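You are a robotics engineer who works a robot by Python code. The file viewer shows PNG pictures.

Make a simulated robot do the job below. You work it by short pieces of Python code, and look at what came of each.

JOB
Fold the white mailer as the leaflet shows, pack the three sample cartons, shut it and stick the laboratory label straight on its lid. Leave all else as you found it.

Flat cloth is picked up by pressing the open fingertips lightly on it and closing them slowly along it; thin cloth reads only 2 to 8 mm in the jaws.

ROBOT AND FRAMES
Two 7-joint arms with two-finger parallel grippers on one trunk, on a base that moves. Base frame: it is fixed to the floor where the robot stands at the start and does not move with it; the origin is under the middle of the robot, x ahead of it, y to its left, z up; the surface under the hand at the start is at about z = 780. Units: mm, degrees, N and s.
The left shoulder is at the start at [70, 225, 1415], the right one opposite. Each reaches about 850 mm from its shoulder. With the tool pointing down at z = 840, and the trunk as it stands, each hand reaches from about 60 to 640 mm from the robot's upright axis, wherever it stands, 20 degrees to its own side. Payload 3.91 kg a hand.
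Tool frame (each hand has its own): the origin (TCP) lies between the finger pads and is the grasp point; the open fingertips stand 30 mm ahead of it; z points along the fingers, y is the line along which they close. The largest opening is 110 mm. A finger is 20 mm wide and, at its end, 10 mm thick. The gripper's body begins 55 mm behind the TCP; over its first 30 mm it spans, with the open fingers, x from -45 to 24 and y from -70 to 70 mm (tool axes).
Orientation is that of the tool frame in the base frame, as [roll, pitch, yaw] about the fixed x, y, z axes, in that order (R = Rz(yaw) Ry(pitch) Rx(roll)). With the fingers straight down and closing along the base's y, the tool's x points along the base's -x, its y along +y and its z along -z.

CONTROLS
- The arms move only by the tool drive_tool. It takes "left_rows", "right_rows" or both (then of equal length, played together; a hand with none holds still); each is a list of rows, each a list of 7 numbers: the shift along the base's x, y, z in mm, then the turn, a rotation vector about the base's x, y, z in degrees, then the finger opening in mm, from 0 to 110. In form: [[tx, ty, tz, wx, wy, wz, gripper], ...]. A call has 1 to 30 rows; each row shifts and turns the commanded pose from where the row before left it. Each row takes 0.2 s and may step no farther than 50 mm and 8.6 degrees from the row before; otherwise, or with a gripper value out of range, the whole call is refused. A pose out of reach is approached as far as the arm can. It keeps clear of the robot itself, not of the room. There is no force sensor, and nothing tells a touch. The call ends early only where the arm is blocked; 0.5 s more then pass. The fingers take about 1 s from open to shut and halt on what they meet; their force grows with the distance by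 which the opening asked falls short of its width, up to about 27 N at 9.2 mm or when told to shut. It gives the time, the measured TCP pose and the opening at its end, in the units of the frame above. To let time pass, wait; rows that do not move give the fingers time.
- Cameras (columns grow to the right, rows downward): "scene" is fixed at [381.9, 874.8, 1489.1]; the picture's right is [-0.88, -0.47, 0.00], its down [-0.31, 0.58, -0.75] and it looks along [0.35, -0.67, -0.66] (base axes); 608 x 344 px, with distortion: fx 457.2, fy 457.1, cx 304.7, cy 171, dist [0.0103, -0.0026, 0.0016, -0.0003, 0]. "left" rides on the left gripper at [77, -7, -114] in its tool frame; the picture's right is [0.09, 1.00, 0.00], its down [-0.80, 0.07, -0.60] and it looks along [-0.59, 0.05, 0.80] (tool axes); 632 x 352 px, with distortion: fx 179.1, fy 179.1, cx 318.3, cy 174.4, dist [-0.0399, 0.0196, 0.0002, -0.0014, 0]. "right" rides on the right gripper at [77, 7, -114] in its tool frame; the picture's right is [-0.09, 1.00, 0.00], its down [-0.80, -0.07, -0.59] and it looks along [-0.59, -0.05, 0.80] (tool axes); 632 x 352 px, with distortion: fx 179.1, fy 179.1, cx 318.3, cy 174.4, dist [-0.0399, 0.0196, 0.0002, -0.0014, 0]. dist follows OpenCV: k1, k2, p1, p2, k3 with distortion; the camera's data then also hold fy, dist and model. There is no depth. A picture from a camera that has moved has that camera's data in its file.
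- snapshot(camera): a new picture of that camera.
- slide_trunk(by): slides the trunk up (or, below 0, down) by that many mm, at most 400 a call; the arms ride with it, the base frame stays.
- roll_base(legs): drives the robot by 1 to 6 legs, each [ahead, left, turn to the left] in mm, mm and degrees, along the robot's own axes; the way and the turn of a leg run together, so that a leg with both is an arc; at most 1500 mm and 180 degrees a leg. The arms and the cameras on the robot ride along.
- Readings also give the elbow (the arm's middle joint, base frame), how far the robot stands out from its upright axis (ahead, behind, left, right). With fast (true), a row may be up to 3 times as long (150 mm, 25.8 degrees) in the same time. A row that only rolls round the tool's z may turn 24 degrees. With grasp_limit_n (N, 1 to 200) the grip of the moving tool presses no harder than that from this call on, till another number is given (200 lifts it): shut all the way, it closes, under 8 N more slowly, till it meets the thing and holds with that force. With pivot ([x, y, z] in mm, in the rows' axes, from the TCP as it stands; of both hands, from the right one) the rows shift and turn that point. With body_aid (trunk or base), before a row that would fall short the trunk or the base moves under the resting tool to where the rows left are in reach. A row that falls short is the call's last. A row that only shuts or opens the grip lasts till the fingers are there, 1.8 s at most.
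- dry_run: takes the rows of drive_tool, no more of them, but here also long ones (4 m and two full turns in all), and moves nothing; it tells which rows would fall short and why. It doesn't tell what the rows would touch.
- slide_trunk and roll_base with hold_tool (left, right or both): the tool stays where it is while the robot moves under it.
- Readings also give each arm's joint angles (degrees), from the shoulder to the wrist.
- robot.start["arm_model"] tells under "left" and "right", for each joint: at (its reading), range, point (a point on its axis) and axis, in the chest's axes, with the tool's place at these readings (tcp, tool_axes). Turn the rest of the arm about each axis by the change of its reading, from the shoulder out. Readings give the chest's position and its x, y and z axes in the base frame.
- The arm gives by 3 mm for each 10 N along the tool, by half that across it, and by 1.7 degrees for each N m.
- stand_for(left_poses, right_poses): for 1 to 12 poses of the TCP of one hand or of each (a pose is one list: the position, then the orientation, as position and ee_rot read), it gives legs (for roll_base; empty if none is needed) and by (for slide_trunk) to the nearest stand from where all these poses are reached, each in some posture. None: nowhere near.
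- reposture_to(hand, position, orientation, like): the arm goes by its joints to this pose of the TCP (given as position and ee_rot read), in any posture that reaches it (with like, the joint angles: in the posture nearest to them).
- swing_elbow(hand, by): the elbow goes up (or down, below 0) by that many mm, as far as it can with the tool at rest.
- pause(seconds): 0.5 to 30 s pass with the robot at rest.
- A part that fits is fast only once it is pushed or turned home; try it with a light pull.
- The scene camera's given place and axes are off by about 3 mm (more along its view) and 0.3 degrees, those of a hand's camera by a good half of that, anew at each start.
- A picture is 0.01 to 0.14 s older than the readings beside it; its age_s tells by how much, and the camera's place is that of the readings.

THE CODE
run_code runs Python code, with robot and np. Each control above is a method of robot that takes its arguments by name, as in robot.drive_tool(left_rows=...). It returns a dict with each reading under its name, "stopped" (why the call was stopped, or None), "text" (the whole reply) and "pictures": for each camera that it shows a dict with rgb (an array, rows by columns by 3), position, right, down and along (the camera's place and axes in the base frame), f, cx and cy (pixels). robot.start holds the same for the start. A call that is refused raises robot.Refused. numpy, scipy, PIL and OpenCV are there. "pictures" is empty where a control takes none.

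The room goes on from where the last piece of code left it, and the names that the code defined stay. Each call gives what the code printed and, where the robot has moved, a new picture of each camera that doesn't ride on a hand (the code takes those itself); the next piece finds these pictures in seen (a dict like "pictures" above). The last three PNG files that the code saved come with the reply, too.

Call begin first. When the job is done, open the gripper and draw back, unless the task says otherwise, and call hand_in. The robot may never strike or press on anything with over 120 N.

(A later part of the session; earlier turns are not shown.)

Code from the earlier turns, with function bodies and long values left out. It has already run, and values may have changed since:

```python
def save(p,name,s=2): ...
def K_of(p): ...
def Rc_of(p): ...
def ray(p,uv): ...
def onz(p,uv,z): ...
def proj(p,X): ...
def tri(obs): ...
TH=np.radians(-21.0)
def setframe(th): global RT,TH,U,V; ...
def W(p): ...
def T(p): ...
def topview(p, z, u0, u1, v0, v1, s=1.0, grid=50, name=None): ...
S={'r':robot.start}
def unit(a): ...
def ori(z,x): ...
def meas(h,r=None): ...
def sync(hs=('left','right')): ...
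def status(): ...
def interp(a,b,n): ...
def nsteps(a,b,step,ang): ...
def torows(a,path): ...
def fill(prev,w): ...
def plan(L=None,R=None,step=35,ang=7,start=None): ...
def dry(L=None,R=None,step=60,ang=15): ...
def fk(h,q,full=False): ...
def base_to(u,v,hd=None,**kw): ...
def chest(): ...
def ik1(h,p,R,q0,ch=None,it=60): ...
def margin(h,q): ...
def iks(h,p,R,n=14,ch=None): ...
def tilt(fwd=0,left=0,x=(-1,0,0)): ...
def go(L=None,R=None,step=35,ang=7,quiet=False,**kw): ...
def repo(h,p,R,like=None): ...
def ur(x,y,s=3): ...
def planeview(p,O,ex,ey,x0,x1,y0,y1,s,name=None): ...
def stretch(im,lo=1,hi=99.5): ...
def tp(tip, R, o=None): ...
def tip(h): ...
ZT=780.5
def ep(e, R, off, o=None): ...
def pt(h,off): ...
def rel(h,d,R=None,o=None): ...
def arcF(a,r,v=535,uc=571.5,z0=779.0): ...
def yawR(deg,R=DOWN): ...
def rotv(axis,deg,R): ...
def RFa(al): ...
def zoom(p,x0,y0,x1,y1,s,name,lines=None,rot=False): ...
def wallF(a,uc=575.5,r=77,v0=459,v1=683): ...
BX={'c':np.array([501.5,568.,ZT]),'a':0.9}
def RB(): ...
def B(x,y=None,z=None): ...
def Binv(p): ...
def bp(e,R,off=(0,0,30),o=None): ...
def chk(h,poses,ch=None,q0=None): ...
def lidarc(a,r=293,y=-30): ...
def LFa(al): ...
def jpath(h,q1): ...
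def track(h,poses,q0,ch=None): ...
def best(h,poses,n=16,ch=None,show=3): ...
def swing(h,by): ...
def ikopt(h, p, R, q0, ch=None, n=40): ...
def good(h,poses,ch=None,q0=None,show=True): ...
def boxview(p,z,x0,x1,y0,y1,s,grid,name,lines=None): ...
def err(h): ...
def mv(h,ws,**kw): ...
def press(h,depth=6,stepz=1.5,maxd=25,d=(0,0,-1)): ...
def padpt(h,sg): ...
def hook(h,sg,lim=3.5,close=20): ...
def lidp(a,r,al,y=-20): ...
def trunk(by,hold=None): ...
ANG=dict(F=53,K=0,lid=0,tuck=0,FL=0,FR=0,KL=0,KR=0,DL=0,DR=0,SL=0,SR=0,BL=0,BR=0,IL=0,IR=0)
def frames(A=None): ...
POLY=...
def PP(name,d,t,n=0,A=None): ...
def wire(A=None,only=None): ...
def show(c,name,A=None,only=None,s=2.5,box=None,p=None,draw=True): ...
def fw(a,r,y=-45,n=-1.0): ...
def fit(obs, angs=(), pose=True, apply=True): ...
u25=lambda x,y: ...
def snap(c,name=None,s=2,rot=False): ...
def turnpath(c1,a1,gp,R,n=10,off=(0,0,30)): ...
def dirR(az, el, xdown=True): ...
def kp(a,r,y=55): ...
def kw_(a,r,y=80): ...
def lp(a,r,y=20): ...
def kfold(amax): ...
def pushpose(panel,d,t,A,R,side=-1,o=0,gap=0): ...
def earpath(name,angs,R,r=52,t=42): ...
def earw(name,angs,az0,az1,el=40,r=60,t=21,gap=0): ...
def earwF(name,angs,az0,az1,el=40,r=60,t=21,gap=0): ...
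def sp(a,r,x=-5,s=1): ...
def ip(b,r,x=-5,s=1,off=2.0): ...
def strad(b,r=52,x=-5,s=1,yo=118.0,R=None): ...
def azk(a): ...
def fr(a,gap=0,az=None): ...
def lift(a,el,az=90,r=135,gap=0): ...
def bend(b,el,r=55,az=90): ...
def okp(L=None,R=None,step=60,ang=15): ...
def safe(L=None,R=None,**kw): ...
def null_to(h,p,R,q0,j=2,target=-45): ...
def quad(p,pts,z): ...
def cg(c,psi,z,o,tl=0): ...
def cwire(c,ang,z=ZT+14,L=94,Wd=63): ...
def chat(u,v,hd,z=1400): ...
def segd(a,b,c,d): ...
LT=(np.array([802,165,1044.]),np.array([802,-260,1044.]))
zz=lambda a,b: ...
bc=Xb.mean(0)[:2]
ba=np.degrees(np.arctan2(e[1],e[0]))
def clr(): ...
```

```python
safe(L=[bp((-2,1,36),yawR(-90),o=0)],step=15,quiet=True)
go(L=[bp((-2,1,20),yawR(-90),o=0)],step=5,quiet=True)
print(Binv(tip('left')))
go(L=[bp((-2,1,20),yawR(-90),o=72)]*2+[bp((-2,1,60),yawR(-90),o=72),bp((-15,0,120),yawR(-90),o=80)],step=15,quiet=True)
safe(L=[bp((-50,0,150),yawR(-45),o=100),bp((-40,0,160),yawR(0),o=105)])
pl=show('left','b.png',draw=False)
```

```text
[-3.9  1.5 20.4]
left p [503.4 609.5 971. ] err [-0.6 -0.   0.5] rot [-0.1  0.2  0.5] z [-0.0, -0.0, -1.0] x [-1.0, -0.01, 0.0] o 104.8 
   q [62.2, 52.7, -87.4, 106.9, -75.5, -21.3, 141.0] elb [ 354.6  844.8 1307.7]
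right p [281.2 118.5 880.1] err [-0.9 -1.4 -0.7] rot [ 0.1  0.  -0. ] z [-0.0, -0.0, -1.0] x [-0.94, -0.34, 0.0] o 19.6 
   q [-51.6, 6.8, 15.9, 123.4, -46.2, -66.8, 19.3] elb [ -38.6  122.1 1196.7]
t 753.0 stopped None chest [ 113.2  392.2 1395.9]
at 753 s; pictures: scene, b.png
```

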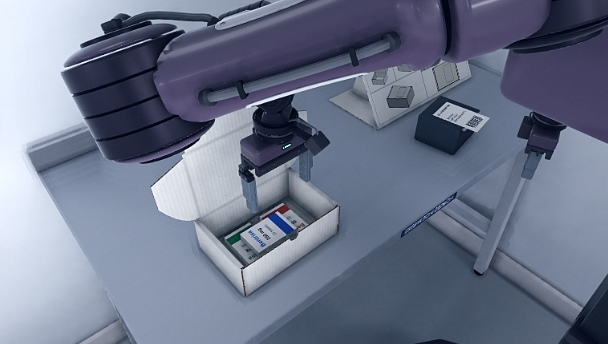

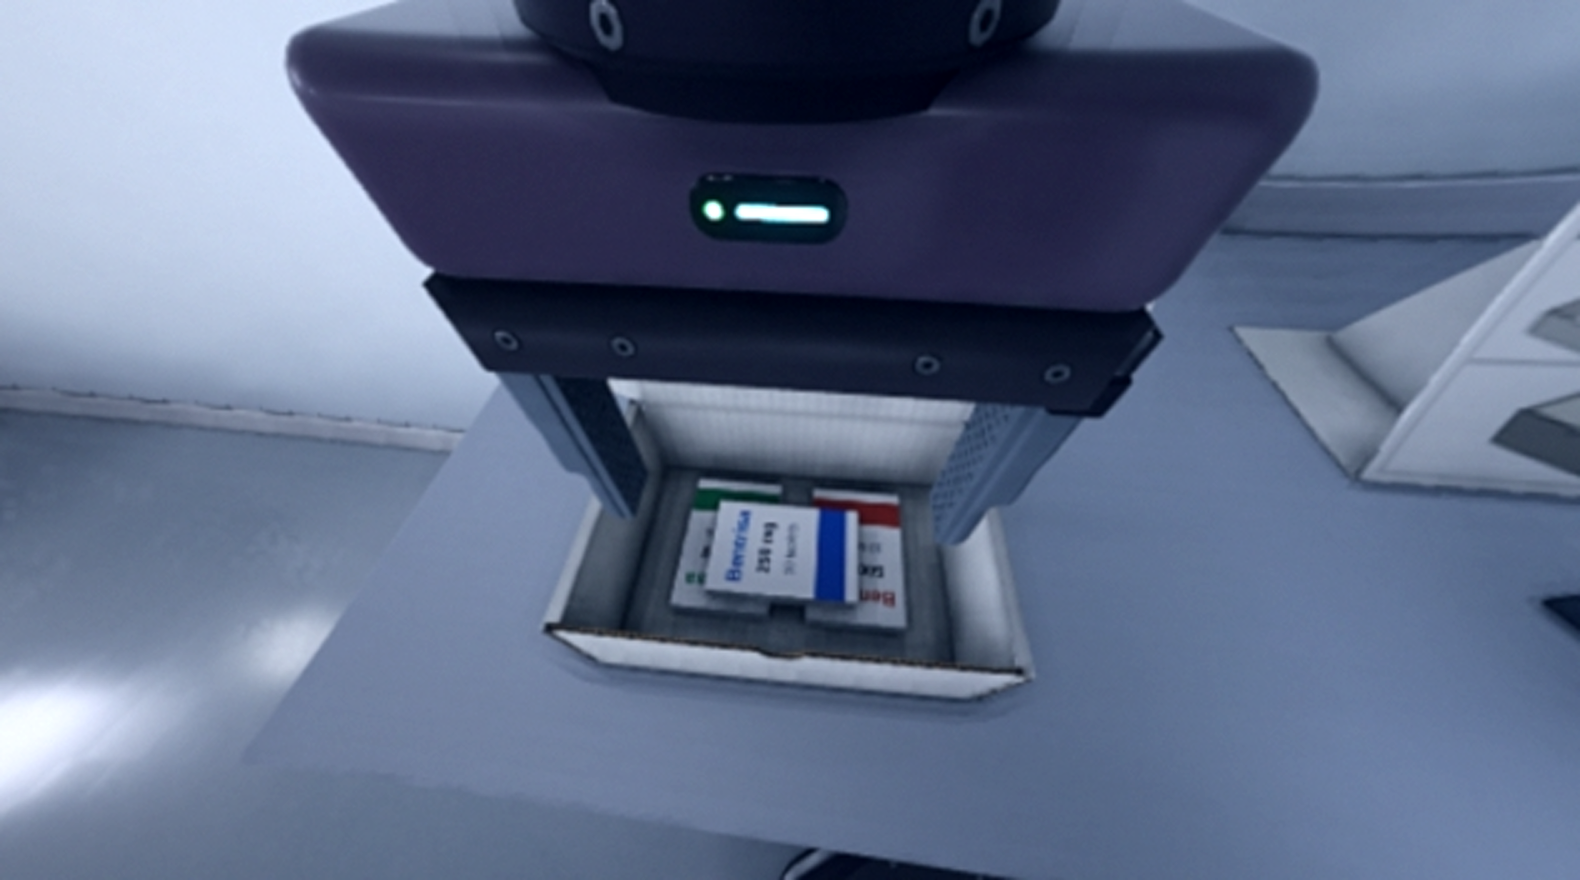

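```python
print({k:POLY[k] for k in ('lid','tuck','DL')})
def top(h,y,d=130,o=None,al=None):
    al=ANG['lid'] if al is None else al
    return bp(PP('lid',d,y,0,{'lid':al}),(RFa if h=='right' else LFa)(al),o=o)
def dust(n,phi,az,el=30,w=55,d=90,gap=0): return pushpose(n,w,d,{n:phi},dirR(az,el),gap=gap)
for st in [(139,605,0,1400),(139,605,0,1500),(170,605,0,1500)]:
    ch=chat(*st); print(st)
    good('right',[top('right',-30,230),top('right',-30)],ch,q0=[50,50,-85,100,-70,-25,40])
    good('left',[dust('DL',0,-125),dust('DL',60,-105),dust('DL',120,-70)],ch,q0=[30,55,-100,90,10,10,40])
```

```text
{'lid': [(0, -105), (144, -105), (144, 105), (0, 105)], 'tuck': [(0, -100), (55, -100), (71, -84), (71, 84), (55, 100), (0, 100)], 'DL': [(0, 2), (20, 7), (45, 28), (68, 60), (68, 114), (0, 139)]}
(139, 605, 0, 1400)
right 21 [ 110.    5. -125.   79.  -63.   31.   74.]
right 21 [  94.    5. -122.   72.  -63.   19.   69.]
left -5 [  67.   18. -138.   26.    1.   93.   39.]
left 33 [  64.   43. -103.   65.  -44.   55.   12.]
left 44 [ 26.  59. -69. 100. -17.  14.  36.]
(139, 605, 0, 1500)
right 21 [  93.    4. -122.   69.  -63.   20.   68.]
right 21 [  77.    1. -117.   55.  -63.    9.   58.]
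left -1 [  59.   18. -135.   25.    0.   87.   34.]
left 21 [  55.   27. -114.   38.  -27.   67.   16.]
left 66 [ 23.  46. -73.  78. -14.  22.  28.]
(170, 605, 0, 1500)
right 22 [  94.    7. -121.   78.  -62.   16.   73.]
right 22 [  78.    5. -118.   65.  -62.    6.   64.]
left -1 [  58.   18. -136.   25.   -0.   86.   32.]
left 28 [  53.   33. -106.   47.  -37.   60.    7.]
left 61 [ 19.  49. -72.  83. -12.  21.  27.]
at 753 s; pictures: none, as the robot has not moved
```

```python
pR=np.array([470,170,1000.])
q,ok=ik1('right',pR,yawR(90),[55,50,-88,100,-70,-22,40]); print(ok,np.round(q)); jpath('right',q)
qR=q
```

```text
True [ 60.  59. -83. 117. -80. -22.  56.]
[[ 278.6  119.1  850.8  -39.6  124.5 1196.2]
 [ 415.   245.9  895.2   41.4   86.4 1142.4]
 [ 467.6  343.1  951.7  132.7   49.8 1123.7]
 [ 468.8  384.4  977.6  219.    14.6 1140. ]
 [ 461.   360.3  971.9  286.7  -18.7 1185.1]
 [ 464.3  280.5  961.4  326.5  -49.7 1247.6]
 [ 469.9  170.1  970.2  334.5  -77.4 1313.3]]
at 753 s; pictures: none, as the robot has not moved
```

```python
safe(L=[(np.array([480,690,990.]),yawR(-60),0)],quiet=True)
repo('right',pR,yawR(90),like=qR)
safe(L=[(np.array([470,640,1000.]),dirR(-60,60),0)],R=[(np.array([500,200,1080.]),yawR(90),30)])
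base_to(145,600)
status()
```

```text
left p [477.9 689.4 989.9] err [-2.1 -0.6 -0.1] rot [-0.1  0.  -0. ] z [-0.0, -0.0, -1.0] x [-0.5, 0.87, -0.0] o 0.0 
   q [66.6, 69.2, -91.4, 114.3, -71.5, -16.9, 71.9] elb [ 292.9  892.8 1343.4]
right p [470.2 170.8 998.5] err [ 0.2  0.8 -1.5] rot [-0.   0.1  0.3] z [-0.0, -0.0, -1.0] x [0.01, -1.0, 0.0] o 19.6 
   q [60.8, 59.5, -83.5, 118.3, -79.7, -21.8, 56.2] elb [ 333.3  -79.9 1312.7]
t 760.0 stopped None chest [ 116.1  392.5 1395.1]
left p [ 467.7  640.6 1000.3] err [-2.3  0.6  0.3] rot [-0.   0.2  0.1] z [0.25, -0.43, -0.87] x [-0.44, 0.75, -0.5] o 0.0 
   q [55.6, 85.3, -93.9, 122.5, -31.8, -5.3, 54.3] elb [ 212.5  913.1 1377.2]
right p [ 501.   198.9 1078.9] err [ 1.  -1.1 -1.1] rot [ 0.1 -0.  -0.1] z [0.0, 0.0, -1.0] x [-0.0, -1.0, -0.0] o 29.6 
   q [84.8, 52.9, -96.1, 119.5, -82.6, -7.8, 67.0] elb [ 382.3  -60.3 1381.3]
t 761.7 stopped None chest [ 116.2  392.7 1403.9]
base [148.8 596.9] -20.9 None
left p [ 504.3  843.2 1000.1] err [0. 0. 0.] rot [0. 0. 0.] z [0.25, -0.44, -0.87] x [-0.43, 0.75, -0.5] o 0.0 
   q [55.6, 85.3, -93.9, 122.5, -31.8, -5.3, 54.3] elb [ 252.1 1118.9 1377.3]
right p [ 534.6  404.4 1080. ] err [0. 0. 0.] rot [0. 0. 0.] z [-0.0, -0.0, -1.0] x [-0.01, -1.0, 0.0] o 29.6 
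   q [84.8, 52.8, -96.0, 119.6, -82.6, -7.8, 67.1] elb [ 417.2  141.3 1382.8]
t 764.0 stopped None chest [ 151.5  598.2 1404.2]
at 764 s; pictures: scene
```

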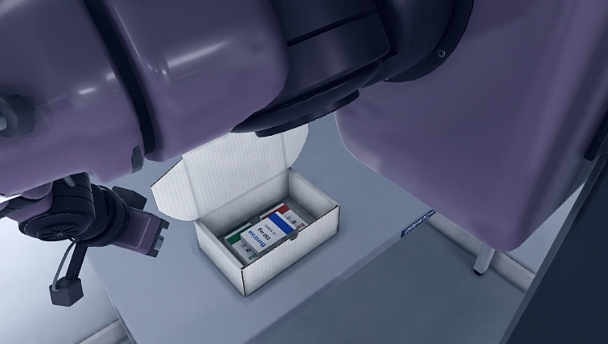

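```python
w=top('right',-30,230,o=44)
safe(R=[(np.array([560,480,1125.]),yawR(90),44),w],step=25)
pr=show('right','c.png',only=['lid','tuck','DR','DL','K','base'])
```

```text
left p [504.1 843.  999.8] err [-0.2 -0.2 -0.3] rot [ 0.1  0.  -0.1] z [0.24, -0.43, -0.87] x [-0.43, 0.75, -0.5] o 0.0 
   q [57.8, 85.4, -96.2, 122.7, -31.6, -5.5, 54.5] elb [ 247.4 1120.6 1376. ]
right p [ 645.6  576.5 1117.2] err [ 0.4 -3.   0.1] rot [ 0.2  0.1 -0.1] z [-0.11, 0.0, -0.99] x [-0.0, -1.0, -0.0] o 43.5 
   q [104.1, 8.6, -115.3, 80.3, -71.1, 23.2, 71.5] elb [ 506.4  345.1 1468.7]
t 766.9 stopped None chest [ 152.4  597.7 1404.4]
at 767 s; pictures: scene, c.png
```

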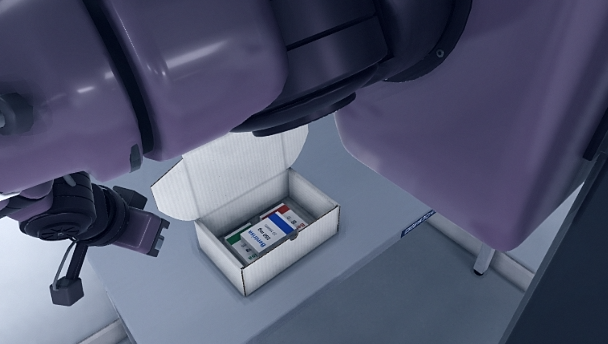

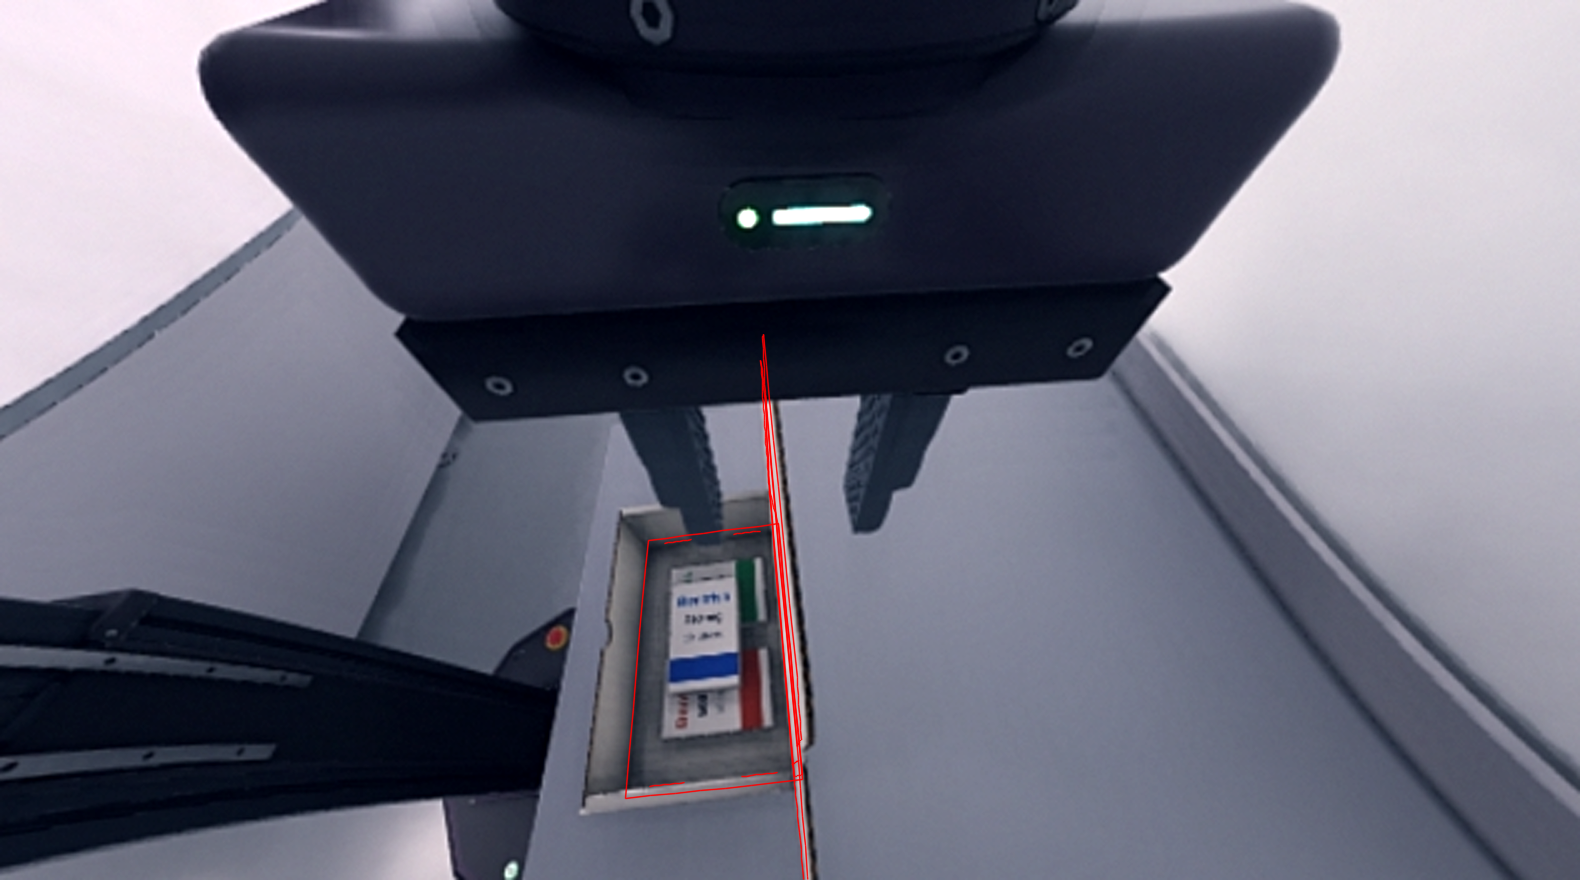

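```python
ANG['lid']=-7
safe(R=[top('right',-30,215,o=30),top('right',-30,137,o=24)],step=15,quiet=True)
go(R=[top('right',-30,137,o=0)],grasp_limit_n=200)
def azd(phi): return np.interp(phi,[0,60,120],[-100,-85,-60])
w0=dust('DL',0,-100,el=48,gap=14); zb=w0[1][:,2]
pre=[(np.array([600,880,1010.]),dirR(-85,52),0),(w0[0]-zb*60,w0[1],0),w0]
arc=[dust('DL',a,azd(a),el=48) for a in range(0,121,10)]
print(okp(L=pre+arc))
```

```text
left p [503.9 842.6 999.9] err [-0.4 -0.6 -0.2] rot [ 0.1 -0.  -0.1] z [0.25, -0.43, -0.87] x [-0.43, 0.75, -0.5] o 0.0 
   q [57.5, 85.0, -96.5, 122.3, -31.1, -5.6, 54.2] elb [ 252.4 1115.9 1380.7]
right p [ 639.7  575.7 1024.3] err [ 1.3 -3.8  0. ] rot [ 0.3  0.2 -0.1] z [-0.13, 0.01, -0.99] x [-0.0, -1.0, -0.01] o 2.7 
   q [93.7, 5.4, -120.5, 74.0, -63.8, 18.2, 70.2] elb [ 515.6  361.8 1415.1]
t 769.8 stopped None chest [ 153.3  597.3 1406.5]
True
at 770 s; pictures: scene
```

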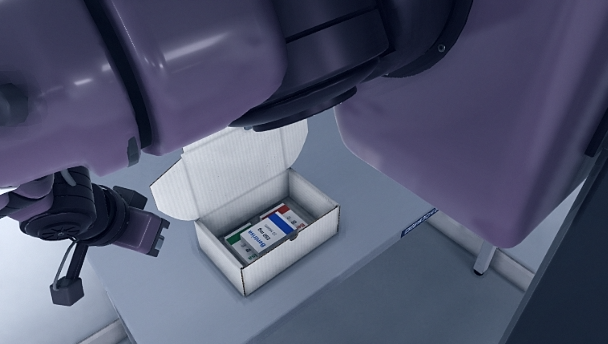

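```python
go(L=pre,step=25,quiet=True)
pl=show('left','b.png',only=['lid','tuck','DL','K','SL'])
go(L=arc[:7],step=8)
pl=show('left','c.png',A={'DL':60},only=['lid','tuck','DL','K','SL'])
```

```text
left p [590.3 770.8 969.4] err [ 0.3 -0.7  0.3] rot [ 0.3 -0.1 -0.4] z [0.06, -0.66, -0.75] x [-0.06, 0.74, -0.67] o 0.0 
   q [53.9, 60.4, -86.4, 94.6, -39.8, 16.0, 32.7] elb [ 348.1 1071.5 1312.4]
right p [ 638.3  576.2 1024. ] err [-0.1 -3.3 -0.3] rot [0.1 0.2 0.3] z [-0.13, 0.0, -0.99] x [0.01, -1.0, -0.0] o 2.7 
   q [93.8, 5.3, -120.6, 74.0, -63.9, 18.3, 69.8] elb [ 520.   361.8 1414.8]
t 776.5 stopped None chest [ 152.6  597.3 1406.7]
at 777 s; pictures: scene, b.png, c.png
```

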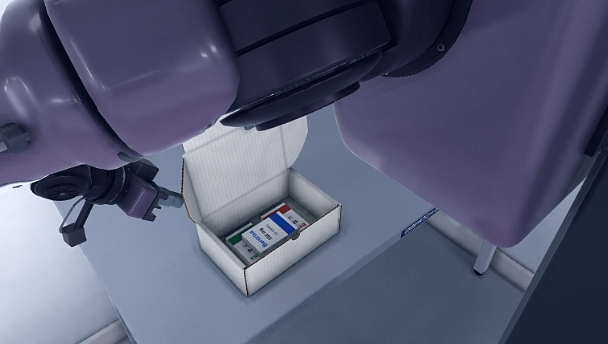

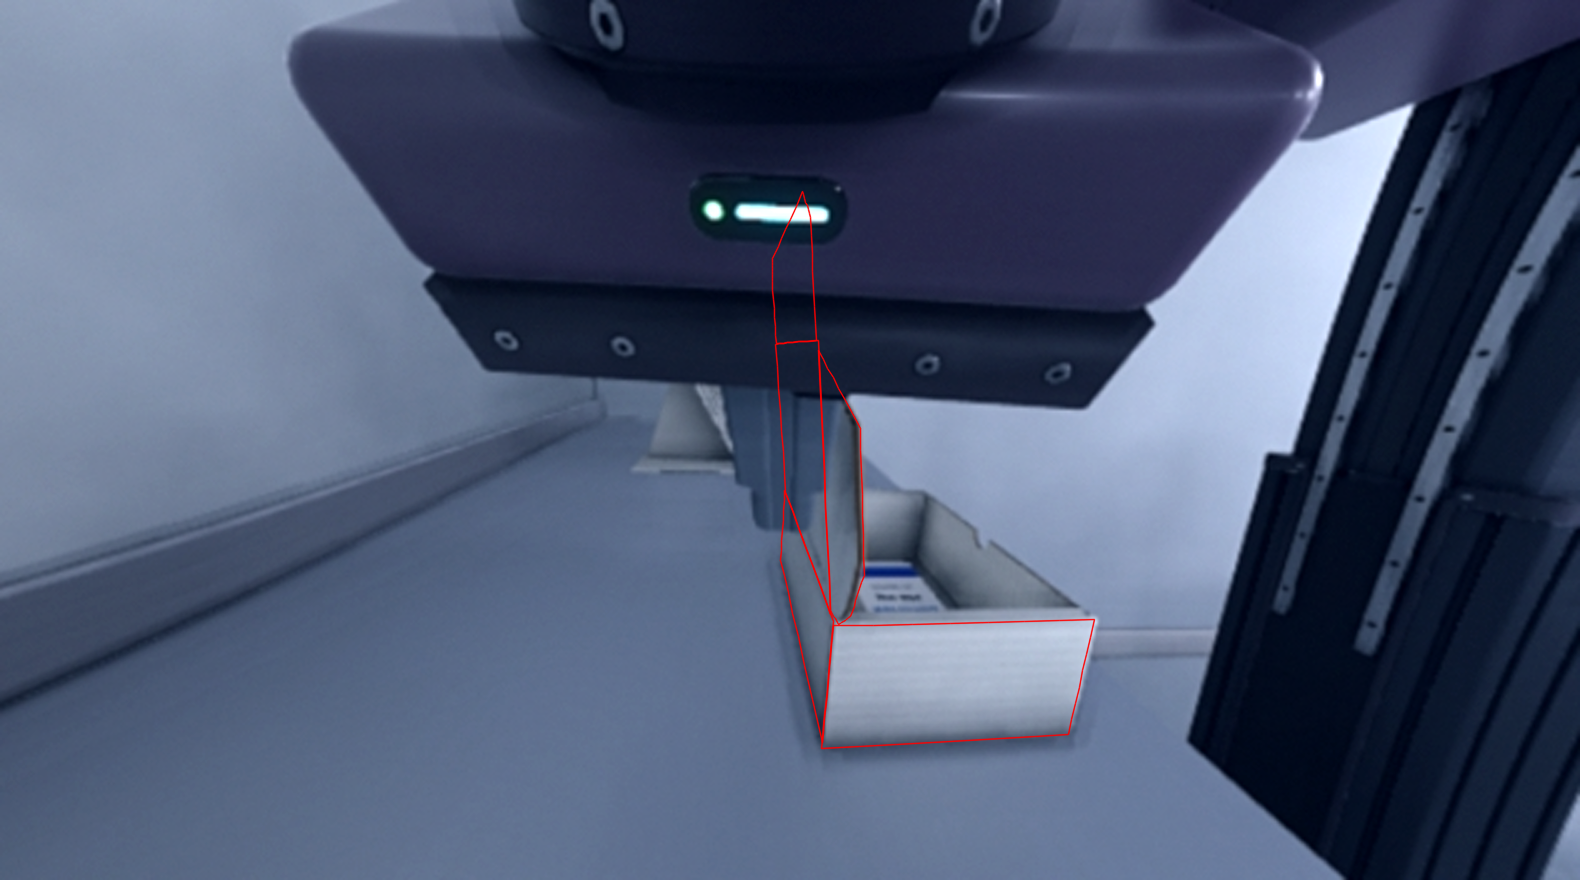

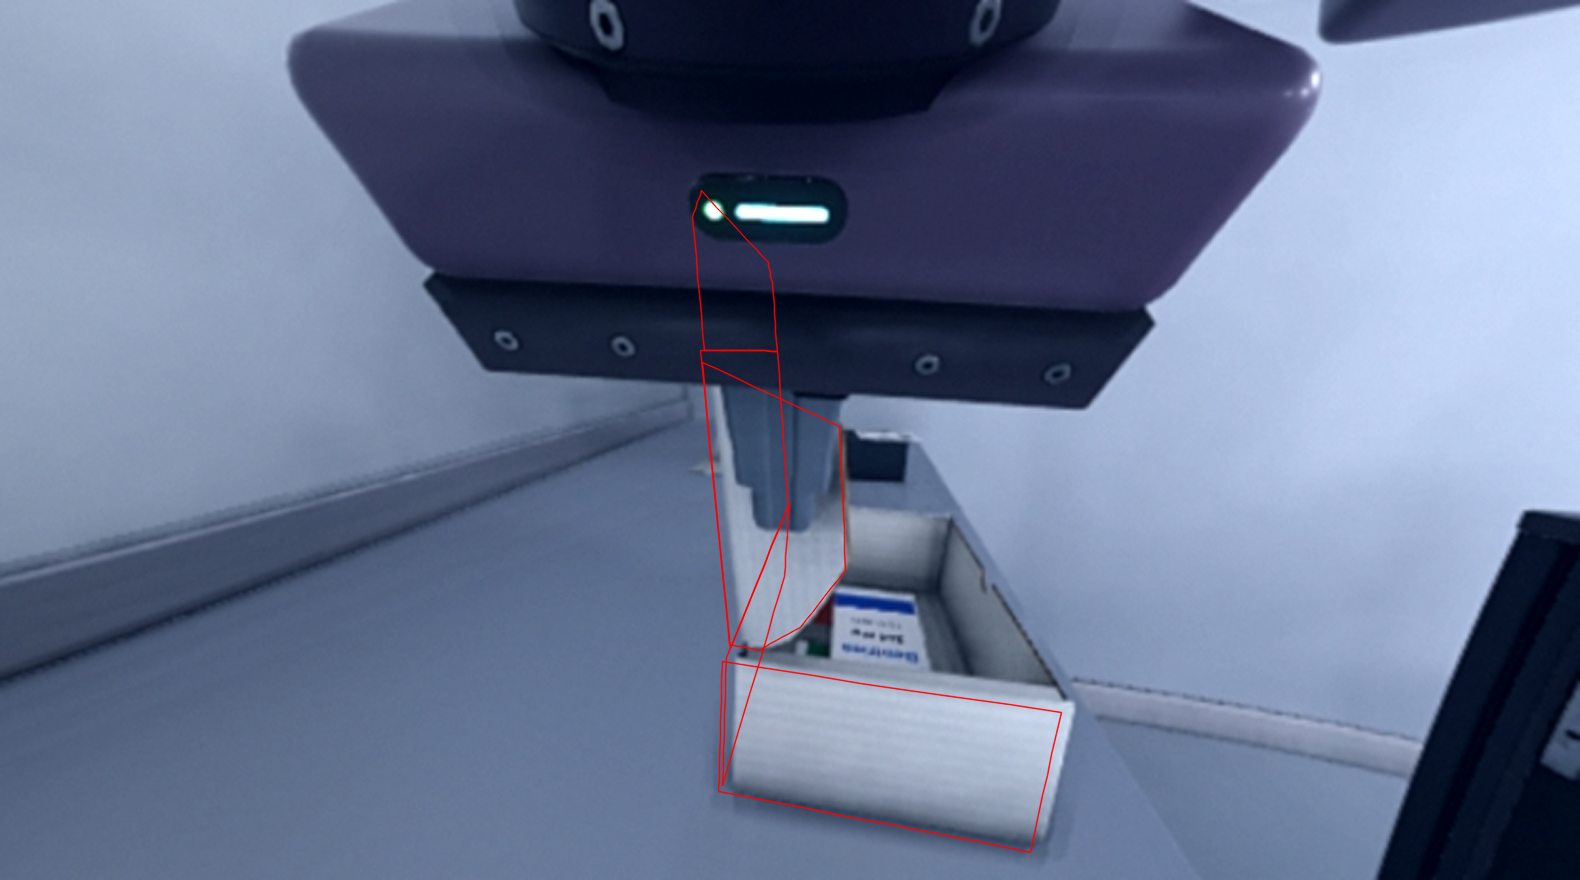

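```python
go(L=arc[7:],step=8,quiet=True)
pl=show('left','b.png',A={'DL':120},only=['lid','tuck','DL','K','SL'])
go(L=[dust('DL',a,azd(a),el=48) for a in (105,90,75,60,50)],step=10)
pl=show('left','c.png',A={'DL':80},only=['lid','tuck','DL','K','SL'])
ps=show('scene','a.png',A={'DL':80},s=5,box=(140,100,390,310))
```

```text
left p [595.9 779.1 970.1] err [-1.   0.2  1.7] rot [ 0.  -0.4  0.1] z [0.04, -0.67, -0.74] x [-0.03, 0.74, -0.67] o 0.0 
   q [53.7, 59.4, -84.8, 91.6, -42.6, 18.4, 29.3] elb [ 353.4 1070.1 1309.9]
right p [ 638.3  577.4 1025.7] err [-0.1 -2.1  1.4] rot [ 0.3  0.1 -0.2] z [-0.12, 0.01, -0.99] x [-0.0, -1.0, -0.01] o 2.7 
   q [93.8, 5.5, -120.4, 74.3, -63.8, 18.0, 70.4] elb [ 519.3  358.9 1417. ]
t 781.9 stopped None chest [ 152.9  597.4 1406.7]
at 782 s; pictures: scene, b.png, c.png, a.png
```

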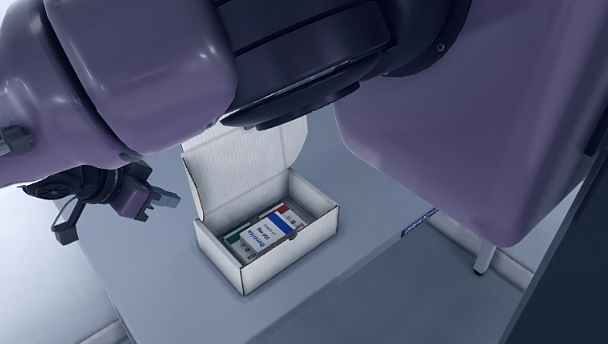

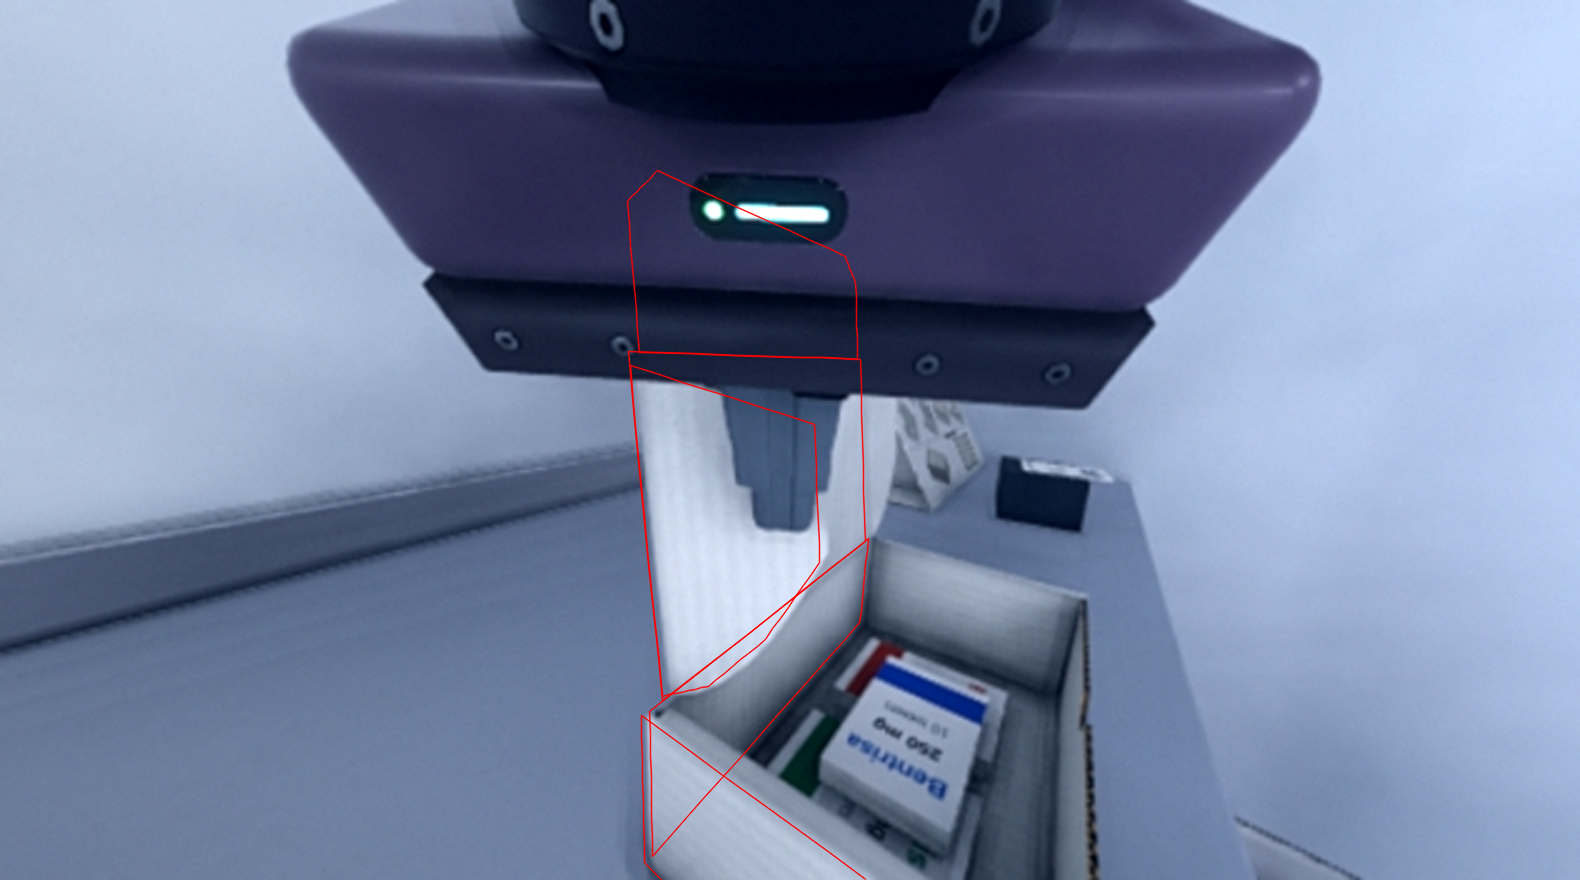

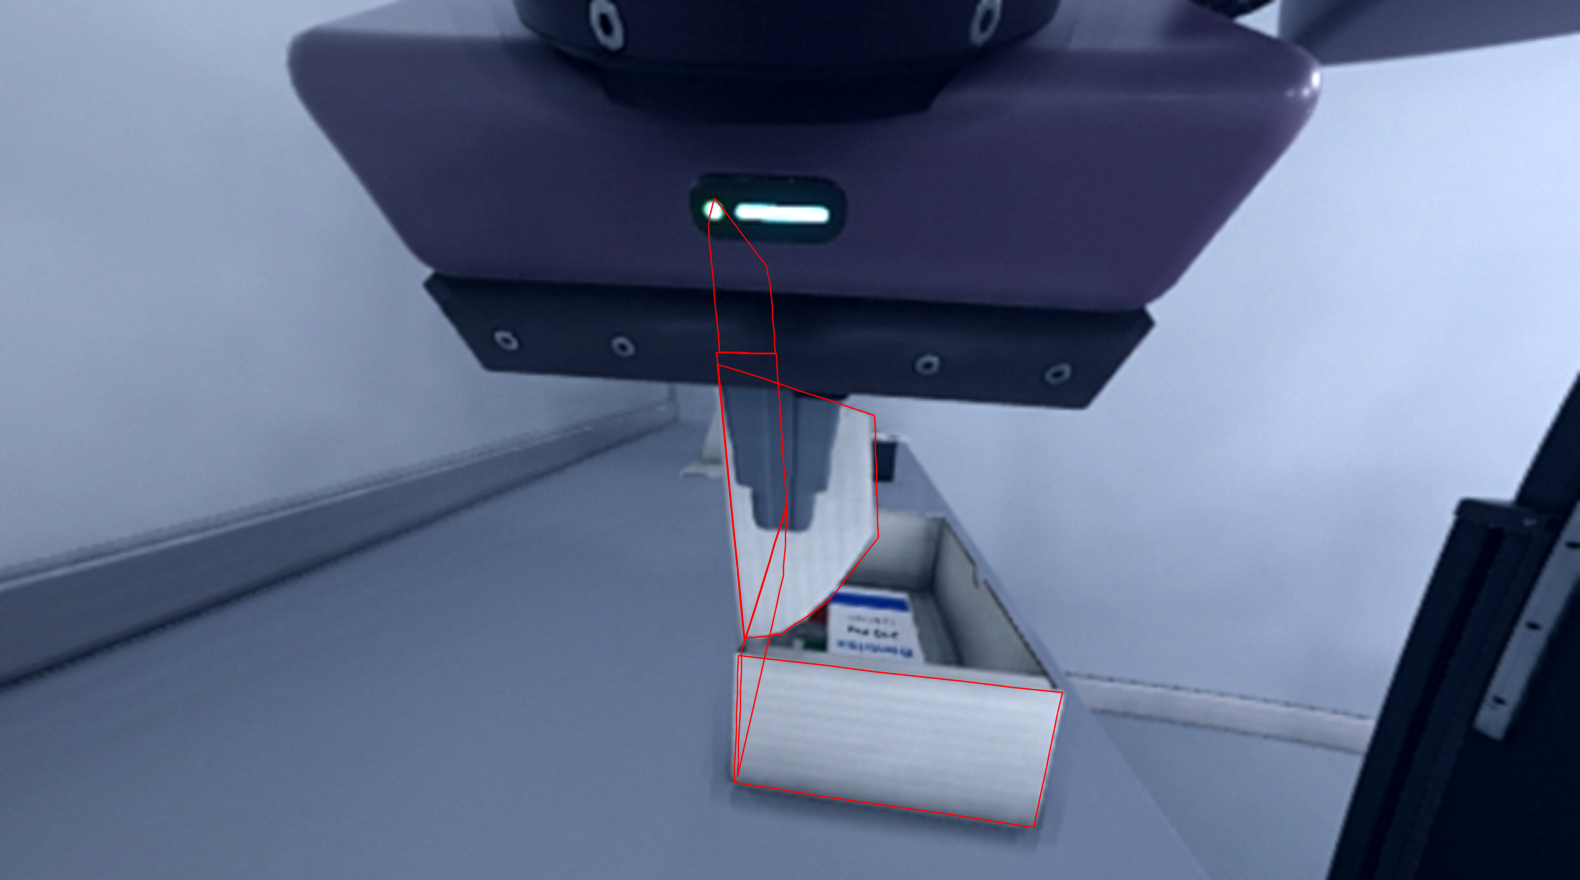

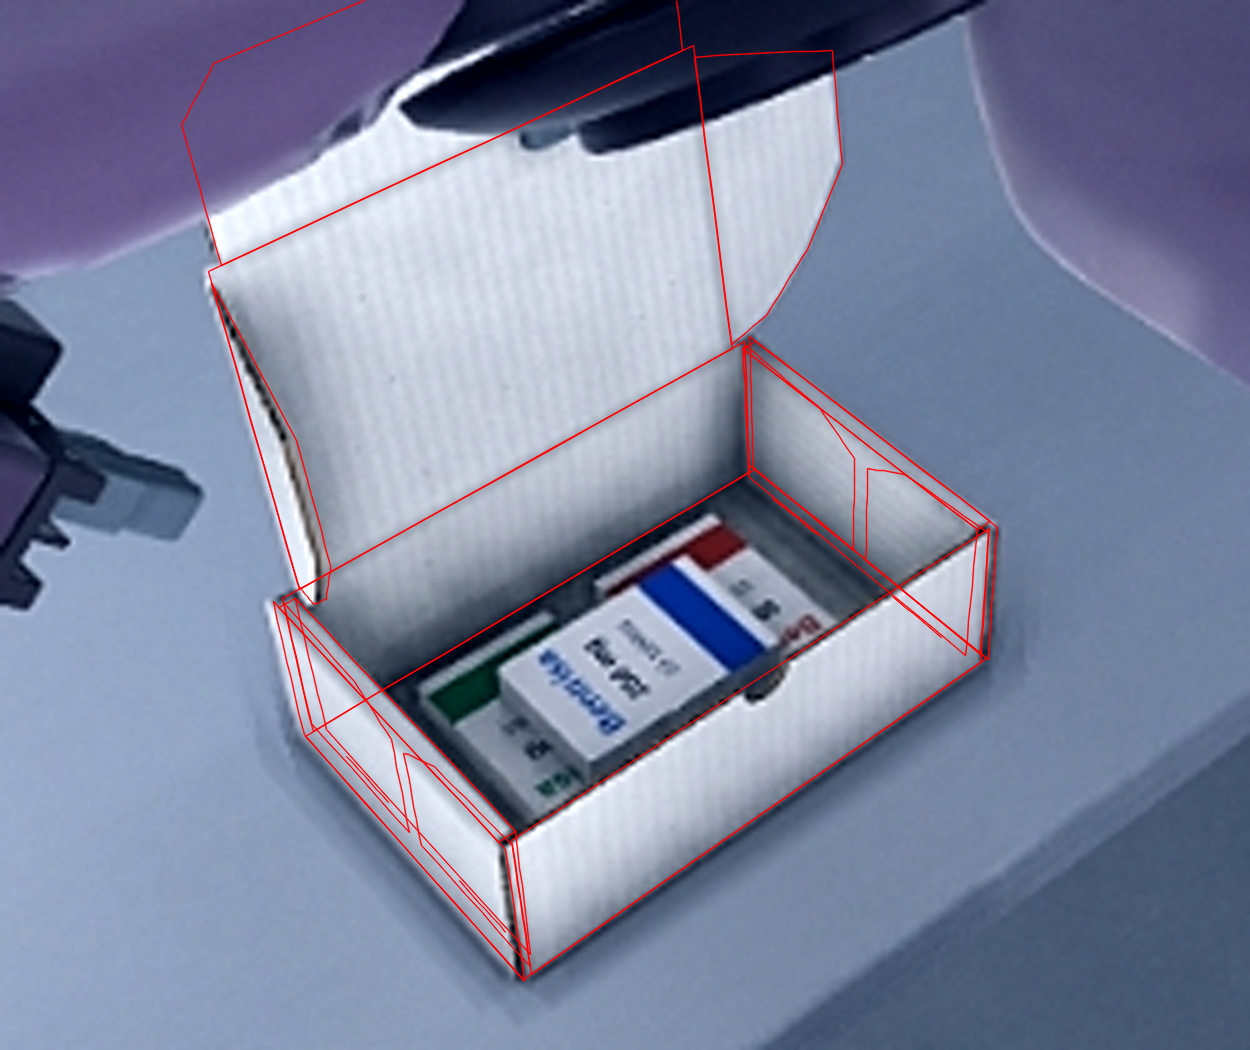

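```python
def azd(phi): return np.interp(phi,[0,60,120,140],[-100,-85,-60,-52])
arc=[dust('DL',a,azd(a),el=48,w=52) for a in (70,85,100,115,125,133,140)]
safe(L=arc,step=8,quiet=True)
pl=show('left','b.png',A={'DL':140},only=['lid','tuck','DL','K','SL'])
go(L=[dust('DL',a,azd(a),el=48,w=52) for a in (125,110,95,80,65)],step=10,quiet=True)
ps=show('scene','a.png',A={'DL':90},s=5,box=(140,100,390,310))
```

```text
at 788 s; pictures: scene, b.png, a.png
```

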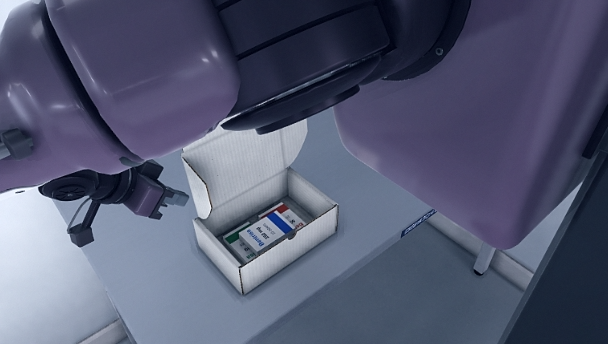

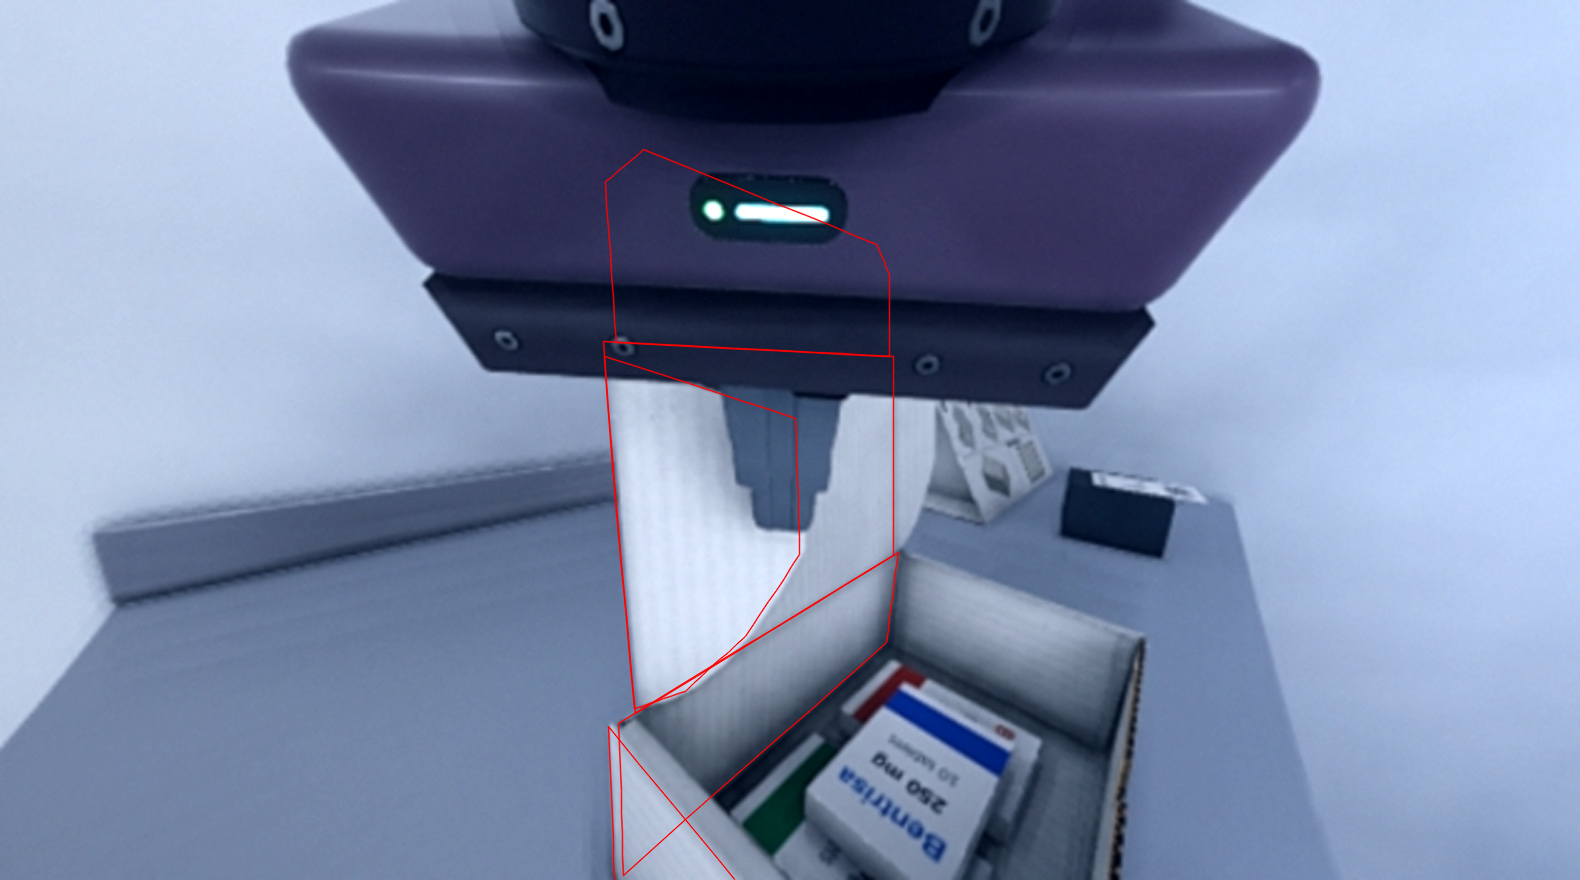

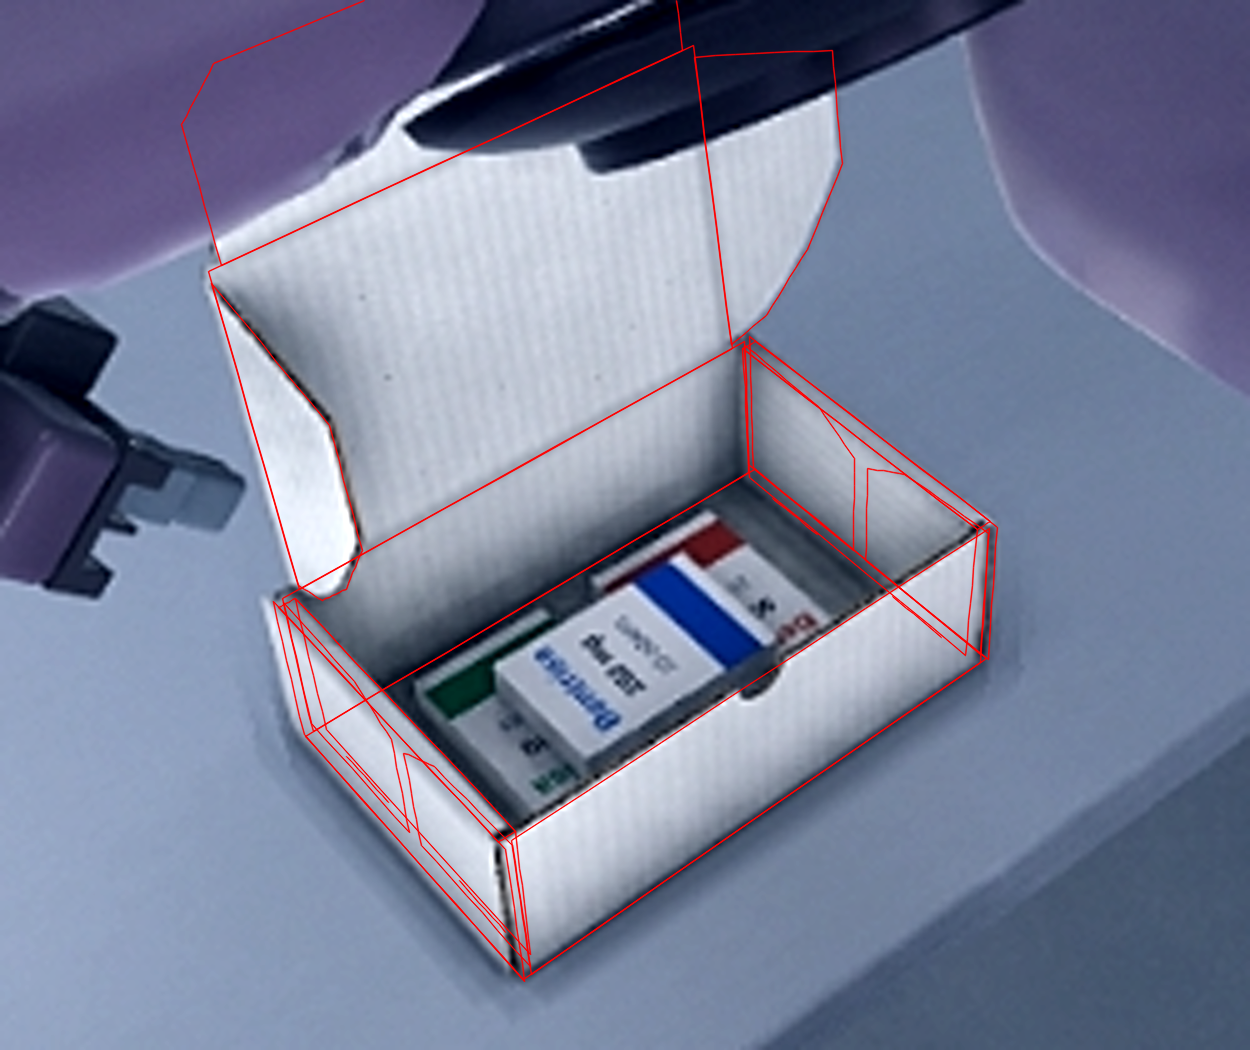

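```python
ANG['DL']=90; BX['c']=np.array([545.5,610,ZT])
safe(R=[top('right',-30,137,o=26)]*2+[top('right',-30,232,o=30),(np.array([620,470,1125.]),yawR(90),30),(np.array([600,350,1030.]),dirR(85,55),0)],step=25,quiet=True)
safe(L=[(np.array([570,800,1060.]),dirR(-85,65),0),(np.array([600,760,1130.]),yawR(-90),44),top('left',30,232,o=44)],step=25)
pl=show('left','c.png',only=['lid','tuck','DR','DL','K','base'])
```

```text
left p [ 651.7  639.1 1120.4] err [ 0.2 -0.9  1.9] rot [ 0.1 -0.3 -0.1] z [-0.12, 0.0, -0.99] x [0.0, 1.0, 0.0] o 44.4 
   q [106.3, 10.8, -117.6, 81.3, -70.5, 25.4, 69.3] elb [ 504.2  859.4 1476.1]
right p [ 599.7  345.3 1029.3] err [-0.3 -4.7 -0.7] rot [ 0.2  0.1 -0.1] z [0.05, 0.57, -0.82] x [-0.07, -0.81, -0.58] o 0.0 
   q [92.2, 68.4, -121.2, 100.8, -39.2, 23.4, 39.9] elb [ 341.5   96.7 1396.1]
t 796.4 stopped None chest [ 152.1  591.3 1400.5]
at 796 s; pictures: scene, c.png
```

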